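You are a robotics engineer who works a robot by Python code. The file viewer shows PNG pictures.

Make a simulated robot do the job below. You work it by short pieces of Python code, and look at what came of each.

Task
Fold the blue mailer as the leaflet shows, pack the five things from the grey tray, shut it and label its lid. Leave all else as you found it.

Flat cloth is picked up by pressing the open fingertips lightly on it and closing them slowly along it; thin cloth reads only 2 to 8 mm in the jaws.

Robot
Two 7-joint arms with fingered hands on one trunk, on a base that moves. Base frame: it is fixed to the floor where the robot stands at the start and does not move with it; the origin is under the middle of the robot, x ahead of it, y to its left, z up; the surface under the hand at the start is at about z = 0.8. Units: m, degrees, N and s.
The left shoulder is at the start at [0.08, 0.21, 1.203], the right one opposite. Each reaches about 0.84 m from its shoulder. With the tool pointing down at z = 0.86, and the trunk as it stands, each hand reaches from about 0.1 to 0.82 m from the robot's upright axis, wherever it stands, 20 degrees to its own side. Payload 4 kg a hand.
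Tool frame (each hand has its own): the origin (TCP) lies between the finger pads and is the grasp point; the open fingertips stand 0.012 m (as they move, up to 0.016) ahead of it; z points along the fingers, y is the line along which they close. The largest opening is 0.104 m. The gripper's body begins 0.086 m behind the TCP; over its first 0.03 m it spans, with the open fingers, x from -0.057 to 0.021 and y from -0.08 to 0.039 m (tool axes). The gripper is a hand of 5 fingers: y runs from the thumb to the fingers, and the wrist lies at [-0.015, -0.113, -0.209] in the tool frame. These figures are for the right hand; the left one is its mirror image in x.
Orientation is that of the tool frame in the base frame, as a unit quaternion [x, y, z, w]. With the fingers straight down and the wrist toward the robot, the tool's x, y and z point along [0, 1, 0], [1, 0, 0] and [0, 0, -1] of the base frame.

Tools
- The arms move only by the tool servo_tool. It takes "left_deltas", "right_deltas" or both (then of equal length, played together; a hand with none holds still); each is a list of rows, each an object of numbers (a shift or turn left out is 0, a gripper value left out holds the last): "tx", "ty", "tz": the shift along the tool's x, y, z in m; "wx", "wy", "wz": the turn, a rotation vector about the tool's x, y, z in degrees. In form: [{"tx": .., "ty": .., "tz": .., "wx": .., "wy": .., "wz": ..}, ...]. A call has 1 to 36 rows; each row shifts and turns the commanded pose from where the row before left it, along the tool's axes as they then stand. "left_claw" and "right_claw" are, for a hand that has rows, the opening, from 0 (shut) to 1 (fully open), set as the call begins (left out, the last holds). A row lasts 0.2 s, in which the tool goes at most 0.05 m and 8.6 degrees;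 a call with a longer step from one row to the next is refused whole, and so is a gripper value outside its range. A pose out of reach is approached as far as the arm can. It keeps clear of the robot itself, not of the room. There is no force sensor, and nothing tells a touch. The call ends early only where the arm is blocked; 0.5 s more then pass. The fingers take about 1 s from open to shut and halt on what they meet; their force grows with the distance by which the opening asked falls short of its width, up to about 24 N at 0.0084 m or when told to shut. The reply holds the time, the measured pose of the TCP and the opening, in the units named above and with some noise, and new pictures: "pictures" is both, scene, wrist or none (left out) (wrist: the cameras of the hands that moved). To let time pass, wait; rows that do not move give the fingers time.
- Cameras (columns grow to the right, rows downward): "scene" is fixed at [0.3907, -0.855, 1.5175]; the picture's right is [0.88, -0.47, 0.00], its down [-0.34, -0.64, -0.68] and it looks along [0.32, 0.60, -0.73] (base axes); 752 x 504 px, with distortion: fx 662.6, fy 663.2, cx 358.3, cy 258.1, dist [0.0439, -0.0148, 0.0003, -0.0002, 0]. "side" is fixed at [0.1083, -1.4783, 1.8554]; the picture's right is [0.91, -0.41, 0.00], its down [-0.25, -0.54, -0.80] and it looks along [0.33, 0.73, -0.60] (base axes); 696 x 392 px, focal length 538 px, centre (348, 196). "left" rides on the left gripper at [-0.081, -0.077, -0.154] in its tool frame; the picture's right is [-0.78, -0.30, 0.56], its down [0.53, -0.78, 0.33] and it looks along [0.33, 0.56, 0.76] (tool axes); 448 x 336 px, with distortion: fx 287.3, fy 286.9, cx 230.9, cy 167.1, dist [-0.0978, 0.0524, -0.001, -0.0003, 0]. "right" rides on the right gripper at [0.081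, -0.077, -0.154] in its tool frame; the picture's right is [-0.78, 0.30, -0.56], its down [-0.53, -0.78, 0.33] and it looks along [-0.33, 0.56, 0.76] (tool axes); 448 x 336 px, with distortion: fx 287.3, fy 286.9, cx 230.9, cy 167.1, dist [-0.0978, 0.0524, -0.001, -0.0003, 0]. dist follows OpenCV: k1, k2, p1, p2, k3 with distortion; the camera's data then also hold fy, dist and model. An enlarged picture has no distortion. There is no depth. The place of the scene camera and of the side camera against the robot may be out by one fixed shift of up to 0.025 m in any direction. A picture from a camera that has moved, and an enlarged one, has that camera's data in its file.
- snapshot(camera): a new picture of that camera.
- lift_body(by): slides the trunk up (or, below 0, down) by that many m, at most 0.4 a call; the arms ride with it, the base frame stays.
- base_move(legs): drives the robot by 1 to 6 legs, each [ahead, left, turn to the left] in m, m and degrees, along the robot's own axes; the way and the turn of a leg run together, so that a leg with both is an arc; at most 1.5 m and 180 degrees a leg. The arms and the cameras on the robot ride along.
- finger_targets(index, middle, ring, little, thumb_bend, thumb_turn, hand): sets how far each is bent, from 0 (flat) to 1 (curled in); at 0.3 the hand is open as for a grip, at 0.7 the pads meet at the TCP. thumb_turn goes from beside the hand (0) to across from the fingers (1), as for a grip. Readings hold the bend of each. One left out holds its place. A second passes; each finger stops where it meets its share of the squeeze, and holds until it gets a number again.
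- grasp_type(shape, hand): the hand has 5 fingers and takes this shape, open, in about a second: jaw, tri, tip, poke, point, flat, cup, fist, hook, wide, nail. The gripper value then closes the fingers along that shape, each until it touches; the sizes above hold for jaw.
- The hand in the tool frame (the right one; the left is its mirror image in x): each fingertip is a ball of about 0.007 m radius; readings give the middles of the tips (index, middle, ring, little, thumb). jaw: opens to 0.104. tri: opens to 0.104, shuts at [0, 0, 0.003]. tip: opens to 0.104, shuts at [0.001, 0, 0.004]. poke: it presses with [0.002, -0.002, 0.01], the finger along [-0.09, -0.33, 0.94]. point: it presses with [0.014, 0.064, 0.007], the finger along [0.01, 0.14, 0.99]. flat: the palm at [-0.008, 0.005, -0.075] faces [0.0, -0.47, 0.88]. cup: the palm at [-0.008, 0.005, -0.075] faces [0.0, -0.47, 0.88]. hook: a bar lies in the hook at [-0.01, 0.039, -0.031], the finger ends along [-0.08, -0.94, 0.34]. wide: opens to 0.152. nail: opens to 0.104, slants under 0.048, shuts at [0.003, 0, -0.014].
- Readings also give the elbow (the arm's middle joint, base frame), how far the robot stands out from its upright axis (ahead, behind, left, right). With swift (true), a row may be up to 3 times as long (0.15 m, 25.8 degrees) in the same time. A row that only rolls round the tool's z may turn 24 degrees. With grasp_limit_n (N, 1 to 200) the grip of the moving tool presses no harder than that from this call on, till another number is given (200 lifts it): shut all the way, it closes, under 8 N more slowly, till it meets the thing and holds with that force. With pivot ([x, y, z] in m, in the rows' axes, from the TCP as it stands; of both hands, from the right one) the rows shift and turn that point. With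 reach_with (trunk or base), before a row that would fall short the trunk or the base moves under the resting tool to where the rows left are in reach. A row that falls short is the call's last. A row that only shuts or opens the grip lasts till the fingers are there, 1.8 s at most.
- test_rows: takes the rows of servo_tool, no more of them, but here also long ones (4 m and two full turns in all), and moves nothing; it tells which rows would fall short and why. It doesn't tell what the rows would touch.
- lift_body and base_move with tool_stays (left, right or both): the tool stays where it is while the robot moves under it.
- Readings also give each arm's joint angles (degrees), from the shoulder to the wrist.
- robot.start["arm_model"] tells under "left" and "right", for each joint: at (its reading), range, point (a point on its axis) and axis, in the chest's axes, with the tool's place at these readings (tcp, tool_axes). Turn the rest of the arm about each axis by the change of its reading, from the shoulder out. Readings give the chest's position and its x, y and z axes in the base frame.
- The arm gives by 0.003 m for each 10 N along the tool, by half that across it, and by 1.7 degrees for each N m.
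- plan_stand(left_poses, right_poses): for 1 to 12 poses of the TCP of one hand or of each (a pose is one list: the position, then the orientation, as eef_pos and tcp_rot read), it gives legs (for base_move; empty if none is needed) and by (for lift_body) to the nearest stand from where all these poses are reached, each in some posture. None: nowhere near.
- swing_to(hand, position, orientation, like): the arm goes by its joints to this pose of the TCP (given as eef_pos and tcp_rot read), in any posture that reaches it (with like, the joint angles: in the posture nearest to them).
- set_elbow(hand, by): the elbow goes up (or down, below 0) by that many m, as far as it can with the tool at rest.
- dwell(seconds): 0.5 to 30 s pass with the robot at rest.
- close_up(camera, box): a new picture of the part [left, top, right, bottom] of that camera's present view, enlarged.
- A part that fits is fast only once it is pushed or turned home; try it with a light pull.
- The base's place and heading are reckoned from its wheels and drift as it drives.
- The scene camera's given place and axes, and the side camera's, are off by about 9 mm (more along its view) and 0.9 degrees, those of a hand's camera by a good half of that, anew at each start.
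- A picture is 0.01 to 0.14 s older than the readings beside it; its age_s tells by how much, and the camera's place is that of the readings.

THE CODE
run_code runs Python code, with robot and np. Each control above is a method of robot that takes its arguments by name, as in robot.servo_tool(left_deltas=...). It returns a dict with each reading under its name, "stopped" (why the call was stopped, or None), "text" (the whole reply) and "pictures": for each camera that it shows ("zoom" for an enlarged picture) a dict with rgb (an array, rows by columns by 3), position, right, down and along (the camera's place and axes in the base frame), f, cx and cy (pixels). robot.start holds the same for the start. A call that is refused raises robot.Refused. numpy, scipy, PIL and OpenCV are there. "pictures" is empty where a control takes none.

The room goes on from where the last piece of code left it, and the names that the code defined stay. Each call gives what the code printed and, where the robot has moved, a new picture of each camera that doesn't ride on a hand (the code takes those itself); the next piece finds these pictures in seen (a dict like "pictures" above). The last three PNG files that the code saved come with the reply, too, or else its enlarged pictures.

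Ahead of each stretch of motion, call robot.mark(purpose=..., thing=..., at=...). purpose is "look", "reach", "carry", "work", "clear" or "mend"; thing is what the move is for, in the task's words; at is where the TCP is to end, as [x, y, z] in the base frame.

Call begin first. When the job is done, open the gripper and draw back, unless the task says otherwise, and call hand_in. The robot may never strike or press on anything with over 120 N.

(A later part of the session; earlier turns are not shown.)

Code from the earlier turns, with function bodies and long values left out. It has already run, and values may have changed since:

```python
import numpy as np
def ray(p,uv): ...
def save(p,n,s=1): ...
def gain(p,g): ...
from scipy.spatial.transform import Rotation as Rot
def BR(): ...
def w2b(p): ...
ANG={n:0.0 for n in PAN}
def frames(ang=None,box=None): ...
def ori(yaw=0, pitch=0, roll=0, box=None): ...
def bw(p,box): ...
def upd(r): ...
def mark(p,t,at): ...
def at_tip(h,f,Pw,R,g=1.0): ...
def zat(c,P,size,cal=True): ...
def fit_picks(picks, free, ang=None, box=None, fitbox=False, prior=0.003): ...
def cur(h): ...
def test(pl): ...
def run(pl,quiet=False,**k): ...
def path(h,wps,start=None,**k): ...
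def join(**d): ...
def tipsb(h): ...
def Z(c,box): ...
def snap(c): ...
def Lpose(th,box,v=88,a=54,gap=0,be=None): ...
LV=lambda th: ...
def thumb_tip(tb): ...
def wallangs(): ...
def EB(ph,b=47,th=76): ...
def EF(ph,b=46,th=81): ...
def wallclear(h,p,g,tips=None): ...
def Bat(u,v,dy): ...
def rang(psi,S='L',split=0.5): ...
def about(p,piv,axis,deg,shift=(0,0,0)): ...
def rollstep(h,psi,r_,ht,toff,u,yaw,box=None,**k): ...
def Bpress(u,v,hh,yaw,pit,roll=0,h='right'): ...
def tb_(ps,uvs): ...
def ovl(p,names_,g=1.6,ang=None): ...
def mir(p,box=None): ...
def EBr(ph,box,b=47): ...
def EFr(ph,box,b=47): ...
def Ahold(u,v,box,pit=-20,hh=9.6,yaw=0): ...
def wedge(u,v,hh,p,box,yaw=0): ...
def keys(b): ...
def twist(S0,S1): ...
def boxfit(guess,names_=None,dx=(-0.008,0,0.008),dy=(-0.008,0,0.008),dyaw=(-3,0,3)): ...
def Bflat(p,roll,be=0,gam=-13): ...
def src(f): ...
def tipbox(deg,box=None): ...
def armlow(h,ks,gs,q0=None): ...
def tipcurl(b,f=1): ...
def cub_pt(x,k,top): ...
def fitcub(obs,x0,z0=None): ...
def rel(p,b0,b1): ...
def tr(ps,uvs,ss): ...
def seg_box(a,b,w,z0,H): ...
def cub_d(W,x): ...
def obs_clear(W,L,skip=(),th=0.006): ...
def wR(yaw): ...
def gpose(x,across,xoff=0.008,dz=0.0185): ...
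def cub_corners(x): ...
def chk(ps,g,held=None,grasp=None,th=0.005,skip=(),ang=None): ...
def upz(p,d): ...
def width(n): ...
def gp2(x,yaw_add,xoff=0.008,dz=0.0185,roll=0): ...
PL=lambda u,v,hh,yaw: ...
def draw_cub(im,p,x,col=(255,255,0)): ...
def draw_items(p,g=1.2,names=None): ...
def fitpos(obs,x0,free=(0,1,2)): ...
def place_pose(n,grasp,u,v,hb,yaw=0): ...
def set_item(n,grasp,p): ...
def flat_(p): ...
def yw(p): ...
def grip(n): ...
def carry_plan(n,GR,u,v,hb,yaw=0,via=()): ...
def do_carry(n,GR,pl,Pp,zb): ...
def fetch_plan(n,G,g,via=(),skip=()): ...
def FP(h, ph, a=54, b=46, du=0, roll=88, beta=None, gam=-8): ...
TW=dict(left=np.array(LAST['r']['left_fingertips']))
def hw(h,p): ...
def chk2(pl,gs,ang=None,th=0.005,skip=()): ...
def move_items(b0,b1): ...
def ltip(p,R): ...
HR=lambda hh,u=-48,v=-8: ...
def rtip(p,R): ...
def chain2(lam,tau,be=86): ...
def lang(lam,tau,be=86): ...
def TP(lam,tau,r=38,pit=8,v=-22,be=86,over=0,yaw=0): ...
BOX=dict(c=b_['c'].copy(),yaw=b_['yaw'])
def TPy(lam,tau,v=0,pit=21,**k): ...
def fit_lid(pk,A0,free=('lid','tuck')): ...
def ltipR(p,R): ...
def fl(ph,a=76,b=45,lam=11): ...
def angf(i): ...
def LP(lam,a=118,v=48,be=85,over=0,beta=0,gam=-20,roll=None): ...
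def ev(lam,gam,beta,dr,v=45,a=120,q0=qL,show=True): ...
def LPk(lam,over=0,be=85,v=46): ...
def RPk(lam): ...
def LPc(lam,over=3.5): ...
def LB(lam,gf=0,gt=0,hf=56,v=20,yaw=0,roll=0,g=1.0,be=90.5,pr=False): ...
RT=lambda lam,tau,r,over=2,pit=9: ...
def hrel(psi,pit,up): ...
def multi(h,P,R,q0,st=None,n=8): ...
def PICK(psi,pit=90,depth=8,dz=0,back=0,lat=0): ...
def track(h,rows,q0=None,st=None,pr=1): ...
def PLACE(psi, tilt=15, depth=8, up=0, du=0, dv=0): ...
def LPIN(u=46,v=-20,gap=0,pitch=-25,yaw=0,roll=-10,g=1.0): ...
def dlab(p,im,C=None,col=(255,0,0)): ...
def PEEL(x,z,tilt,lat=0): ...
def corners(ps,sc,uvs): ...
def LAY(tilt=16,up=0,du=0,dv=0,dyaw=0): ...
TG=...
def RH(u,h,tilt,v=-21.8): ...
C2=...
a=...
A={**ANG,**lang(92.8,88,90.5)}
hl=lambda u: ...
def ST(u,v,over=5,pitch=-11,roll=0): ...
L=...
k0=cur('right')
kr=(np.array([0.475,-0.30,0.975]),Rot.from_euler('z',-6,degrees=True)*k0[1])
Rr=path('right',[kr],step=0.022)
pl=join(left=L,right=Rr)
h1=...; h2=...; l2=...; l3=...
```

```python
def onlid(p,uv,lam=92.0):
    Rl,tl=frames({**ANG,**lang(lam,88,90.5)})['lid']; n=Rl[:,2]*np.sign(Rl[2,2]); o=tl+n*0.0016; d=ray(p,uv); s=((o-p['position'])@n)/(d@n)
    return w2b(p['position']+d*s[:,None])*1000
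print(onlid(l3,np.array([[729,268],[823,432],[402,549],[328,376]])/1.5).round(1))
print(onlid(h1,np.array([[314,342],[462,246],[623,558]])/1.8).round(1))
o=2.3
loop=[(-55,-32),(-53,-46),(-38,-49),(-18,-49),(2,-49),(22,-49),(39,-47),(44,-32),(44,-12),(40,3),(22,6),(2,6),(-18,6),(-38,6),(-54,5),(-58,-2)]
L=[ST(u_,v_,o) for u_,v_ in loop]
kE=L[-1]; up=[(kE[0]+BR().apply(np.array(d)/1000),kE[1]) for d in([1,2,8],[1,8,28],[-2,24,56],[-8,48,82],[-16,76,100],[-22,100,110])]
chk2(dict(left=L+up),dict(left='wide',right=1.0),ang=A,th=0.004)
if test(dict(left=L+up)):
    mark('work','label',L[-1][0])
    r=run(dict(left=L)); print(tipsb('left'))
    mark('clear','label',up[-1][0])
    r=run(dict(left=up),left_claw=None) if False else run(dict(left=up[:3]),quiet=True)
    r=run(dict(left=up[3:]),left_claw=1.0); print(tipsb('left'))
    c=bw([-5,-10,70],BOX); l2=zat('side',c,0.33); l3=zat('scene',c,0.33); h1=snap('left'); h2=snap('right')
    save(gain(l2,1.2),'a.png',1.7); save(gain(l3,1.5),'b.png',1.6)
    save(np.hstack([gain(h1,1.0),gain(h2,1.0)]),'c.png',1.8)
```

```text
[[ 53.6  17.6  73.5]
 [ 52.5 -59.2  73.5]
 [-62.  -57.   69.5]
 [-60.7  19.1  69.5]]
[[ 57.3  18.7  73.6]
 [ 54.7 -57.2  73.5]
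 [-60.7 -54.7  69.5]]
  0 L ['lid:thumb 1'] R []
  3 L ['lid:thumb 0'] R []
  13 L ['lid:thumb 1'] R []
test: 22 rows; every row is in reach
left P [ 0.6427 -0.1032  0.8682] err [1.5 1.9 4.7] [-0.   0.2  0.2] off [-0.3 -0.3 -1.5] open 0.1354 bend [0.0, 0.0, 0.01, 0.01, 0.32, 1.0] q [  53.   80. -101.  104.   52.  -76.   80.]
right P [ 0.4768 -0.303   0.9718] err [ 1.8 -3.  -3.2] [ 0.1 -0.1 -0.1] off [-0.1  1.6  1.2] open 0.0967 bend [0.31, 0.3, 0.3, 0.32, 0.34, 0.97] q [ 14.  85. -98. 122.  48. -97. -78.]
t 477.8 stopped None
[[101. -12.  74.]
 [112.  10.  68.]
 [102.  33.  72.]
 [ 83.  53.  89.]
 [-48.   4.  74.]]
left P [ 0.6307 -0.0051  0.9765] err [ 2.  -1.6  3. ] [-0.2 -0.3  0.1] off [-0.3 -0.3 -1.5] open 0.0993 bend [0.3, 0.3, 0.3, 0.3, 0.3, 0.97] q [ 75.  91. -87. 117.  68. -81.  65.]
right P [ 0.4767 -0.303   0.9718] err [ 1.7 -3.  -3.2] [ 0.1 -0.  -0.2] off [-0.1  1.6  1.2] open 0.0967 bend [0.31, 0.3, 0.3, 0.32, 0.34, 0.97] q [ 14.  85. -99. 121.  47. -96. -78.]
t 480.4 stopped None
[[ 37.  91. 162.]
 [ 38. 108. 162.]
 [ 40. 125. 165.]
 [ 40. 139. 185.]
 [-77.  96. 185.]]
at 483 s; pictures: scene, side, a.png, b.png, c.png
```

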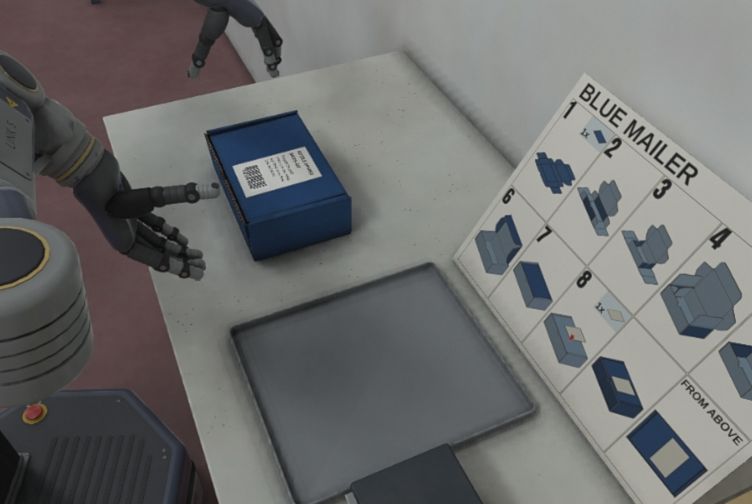

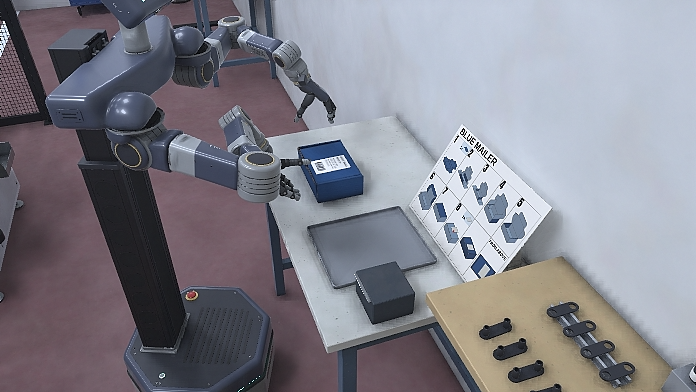

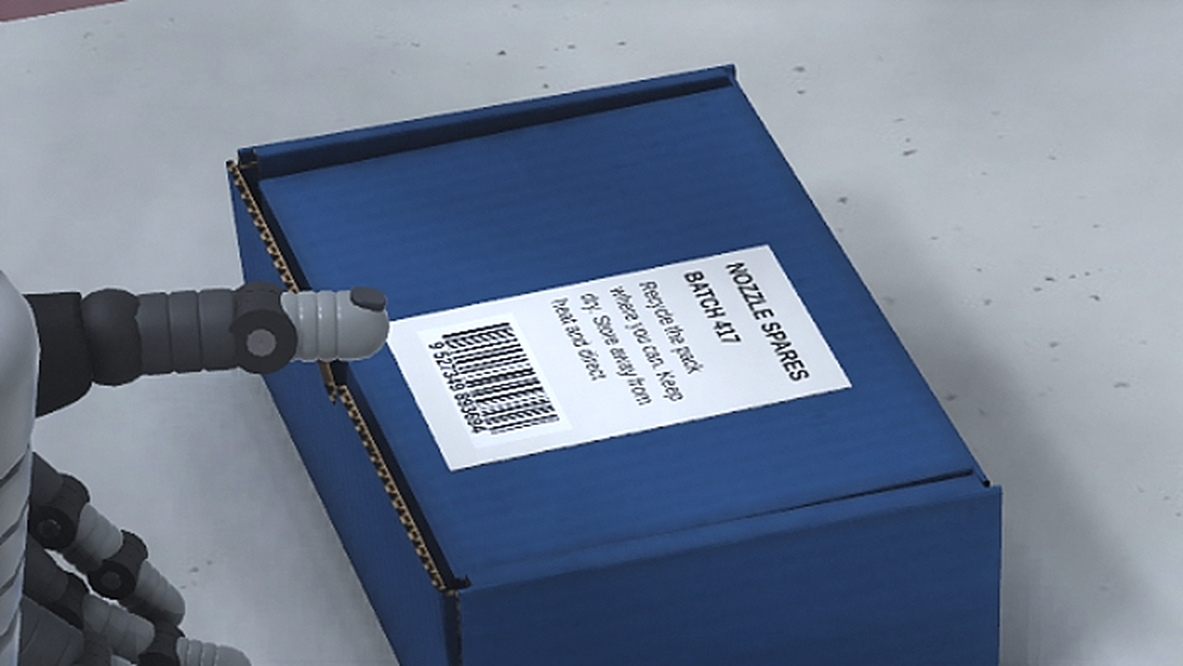

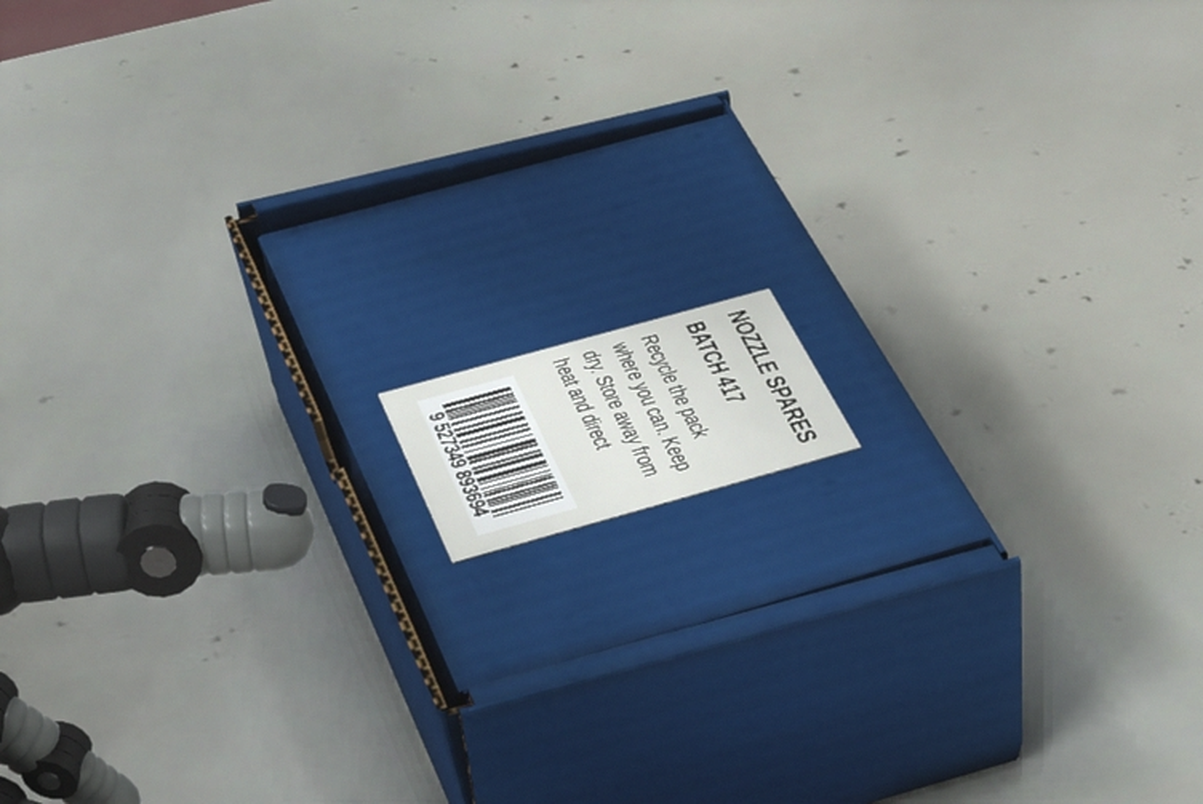

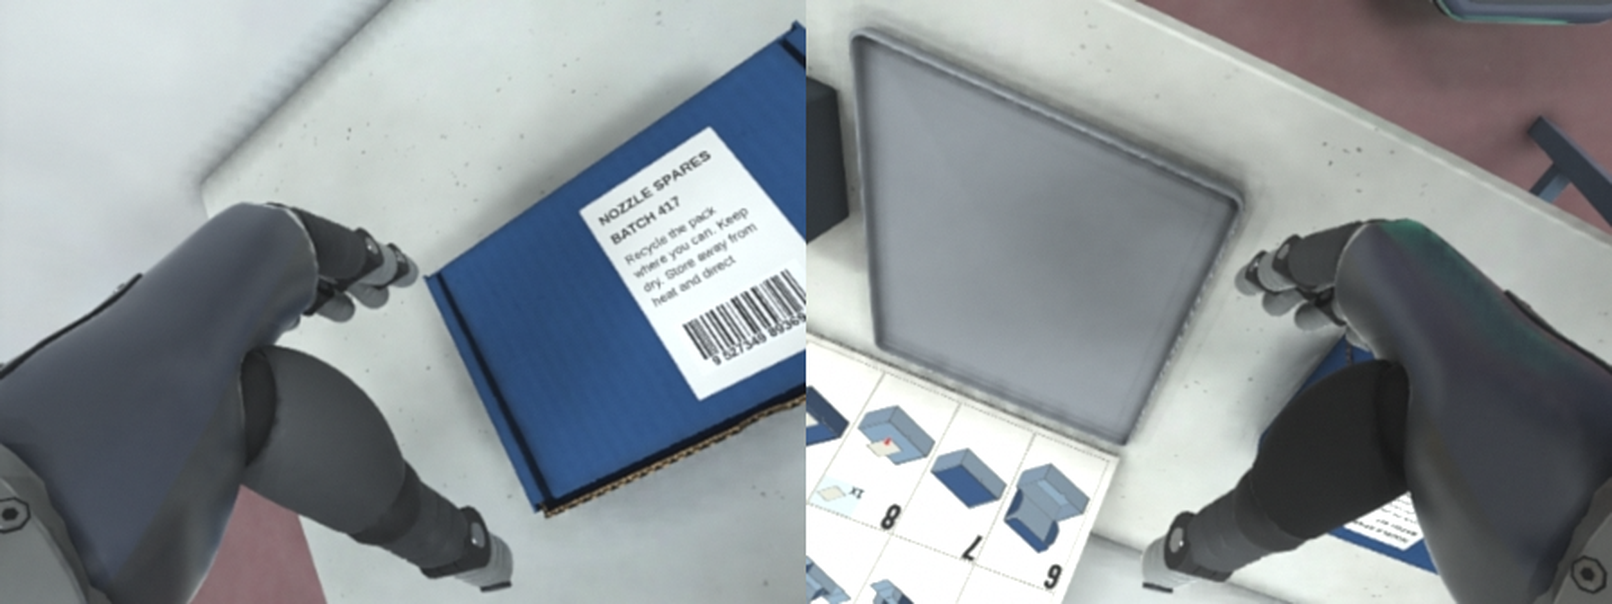

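```python
q=onlid(l3,np.array([[769,289],[861,447],[453,562],[378,393]])/1.6); print(q.round(1),'centre',q.mean(0).round(1)); e=q[:2].mean(0)-q[2:].mean(0); print('turn',round(np.degrees(np.arctan2(e[1],e[0])),1))
s0=robot.start['pictures']; a=snap('scene'); b=snap('side')
save(np.hstack([s0['scene']['rgb'],a['rgb']]),'a.png',1.0); save(np.hstack([s0['side']['rgb'],b['rgb']]),'b.png',1.1)
z=zat('side',bw([-75,-112,40],BOX),0.26); save(gain(z,1.8),'c.png',1.5)
```

```text
[[ 52.9  17.2  73.5]
 [ 52.3 -58.7  73.5]
 [-61.5 -57.2  69.5]
 [-60.8  19.2  69.5]] centre [ -4.3 -19.9  71.5]
turn -0.9
at 488 s; pictures: a.png, b.png, c.png
```

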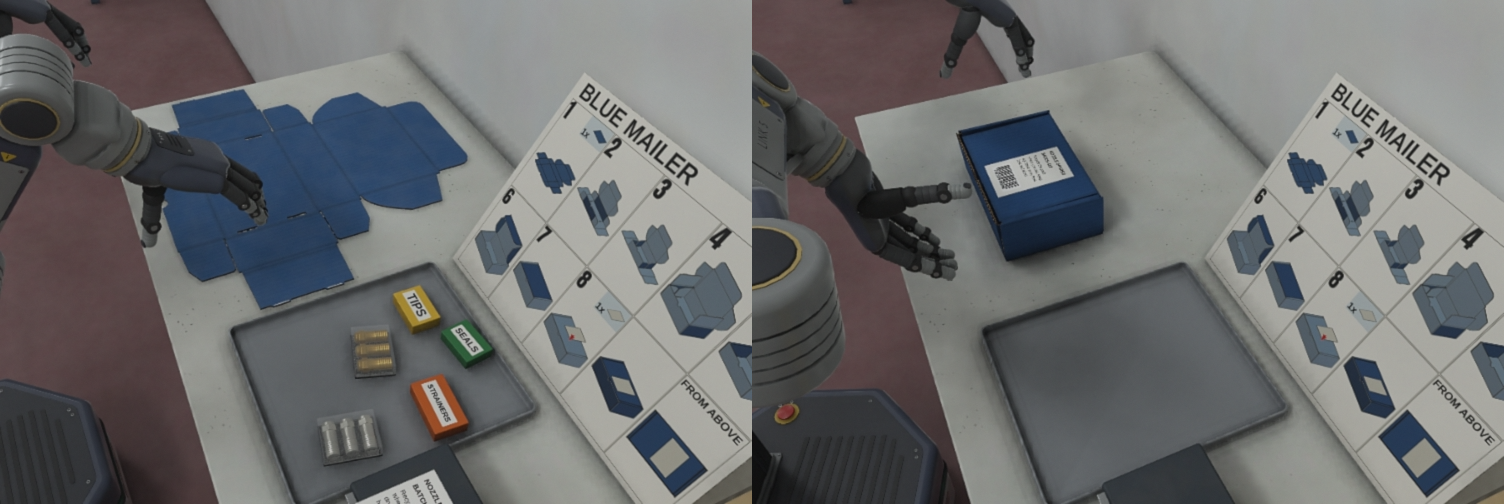

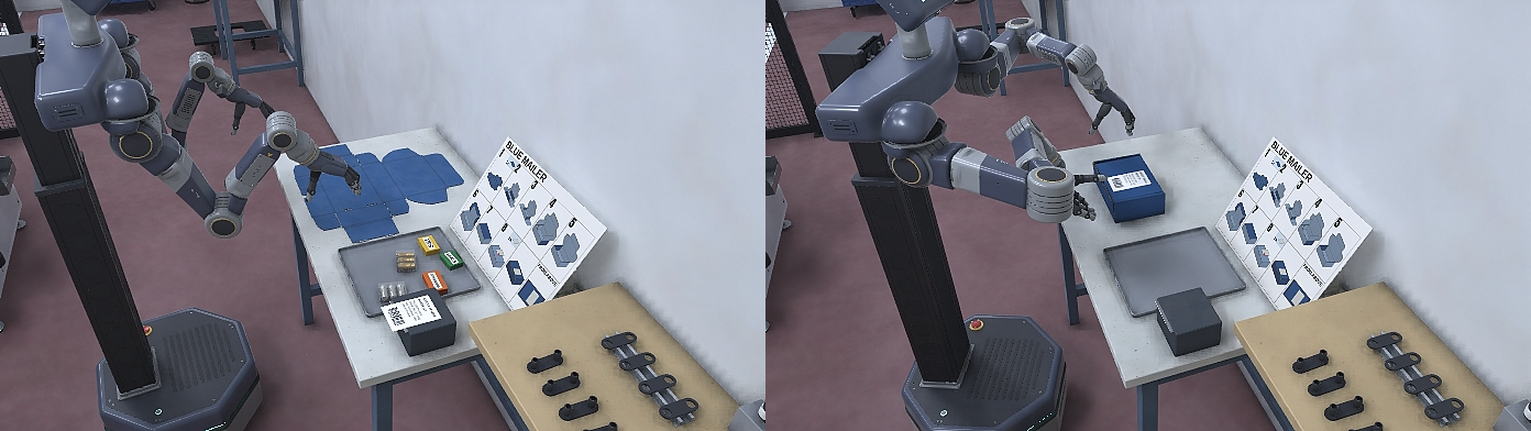

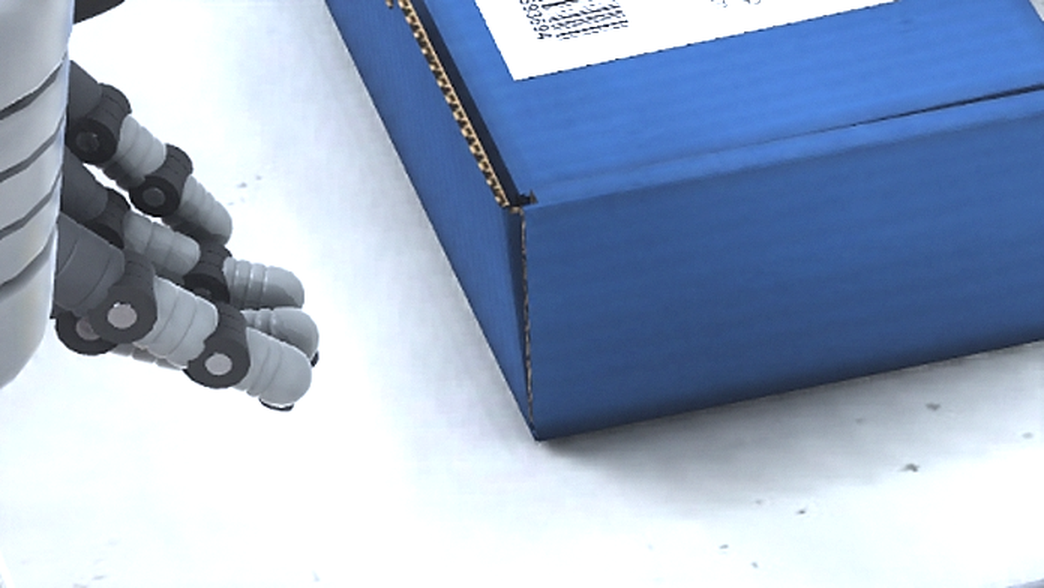

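Request:
hand_in()

```text
Handed in.
```

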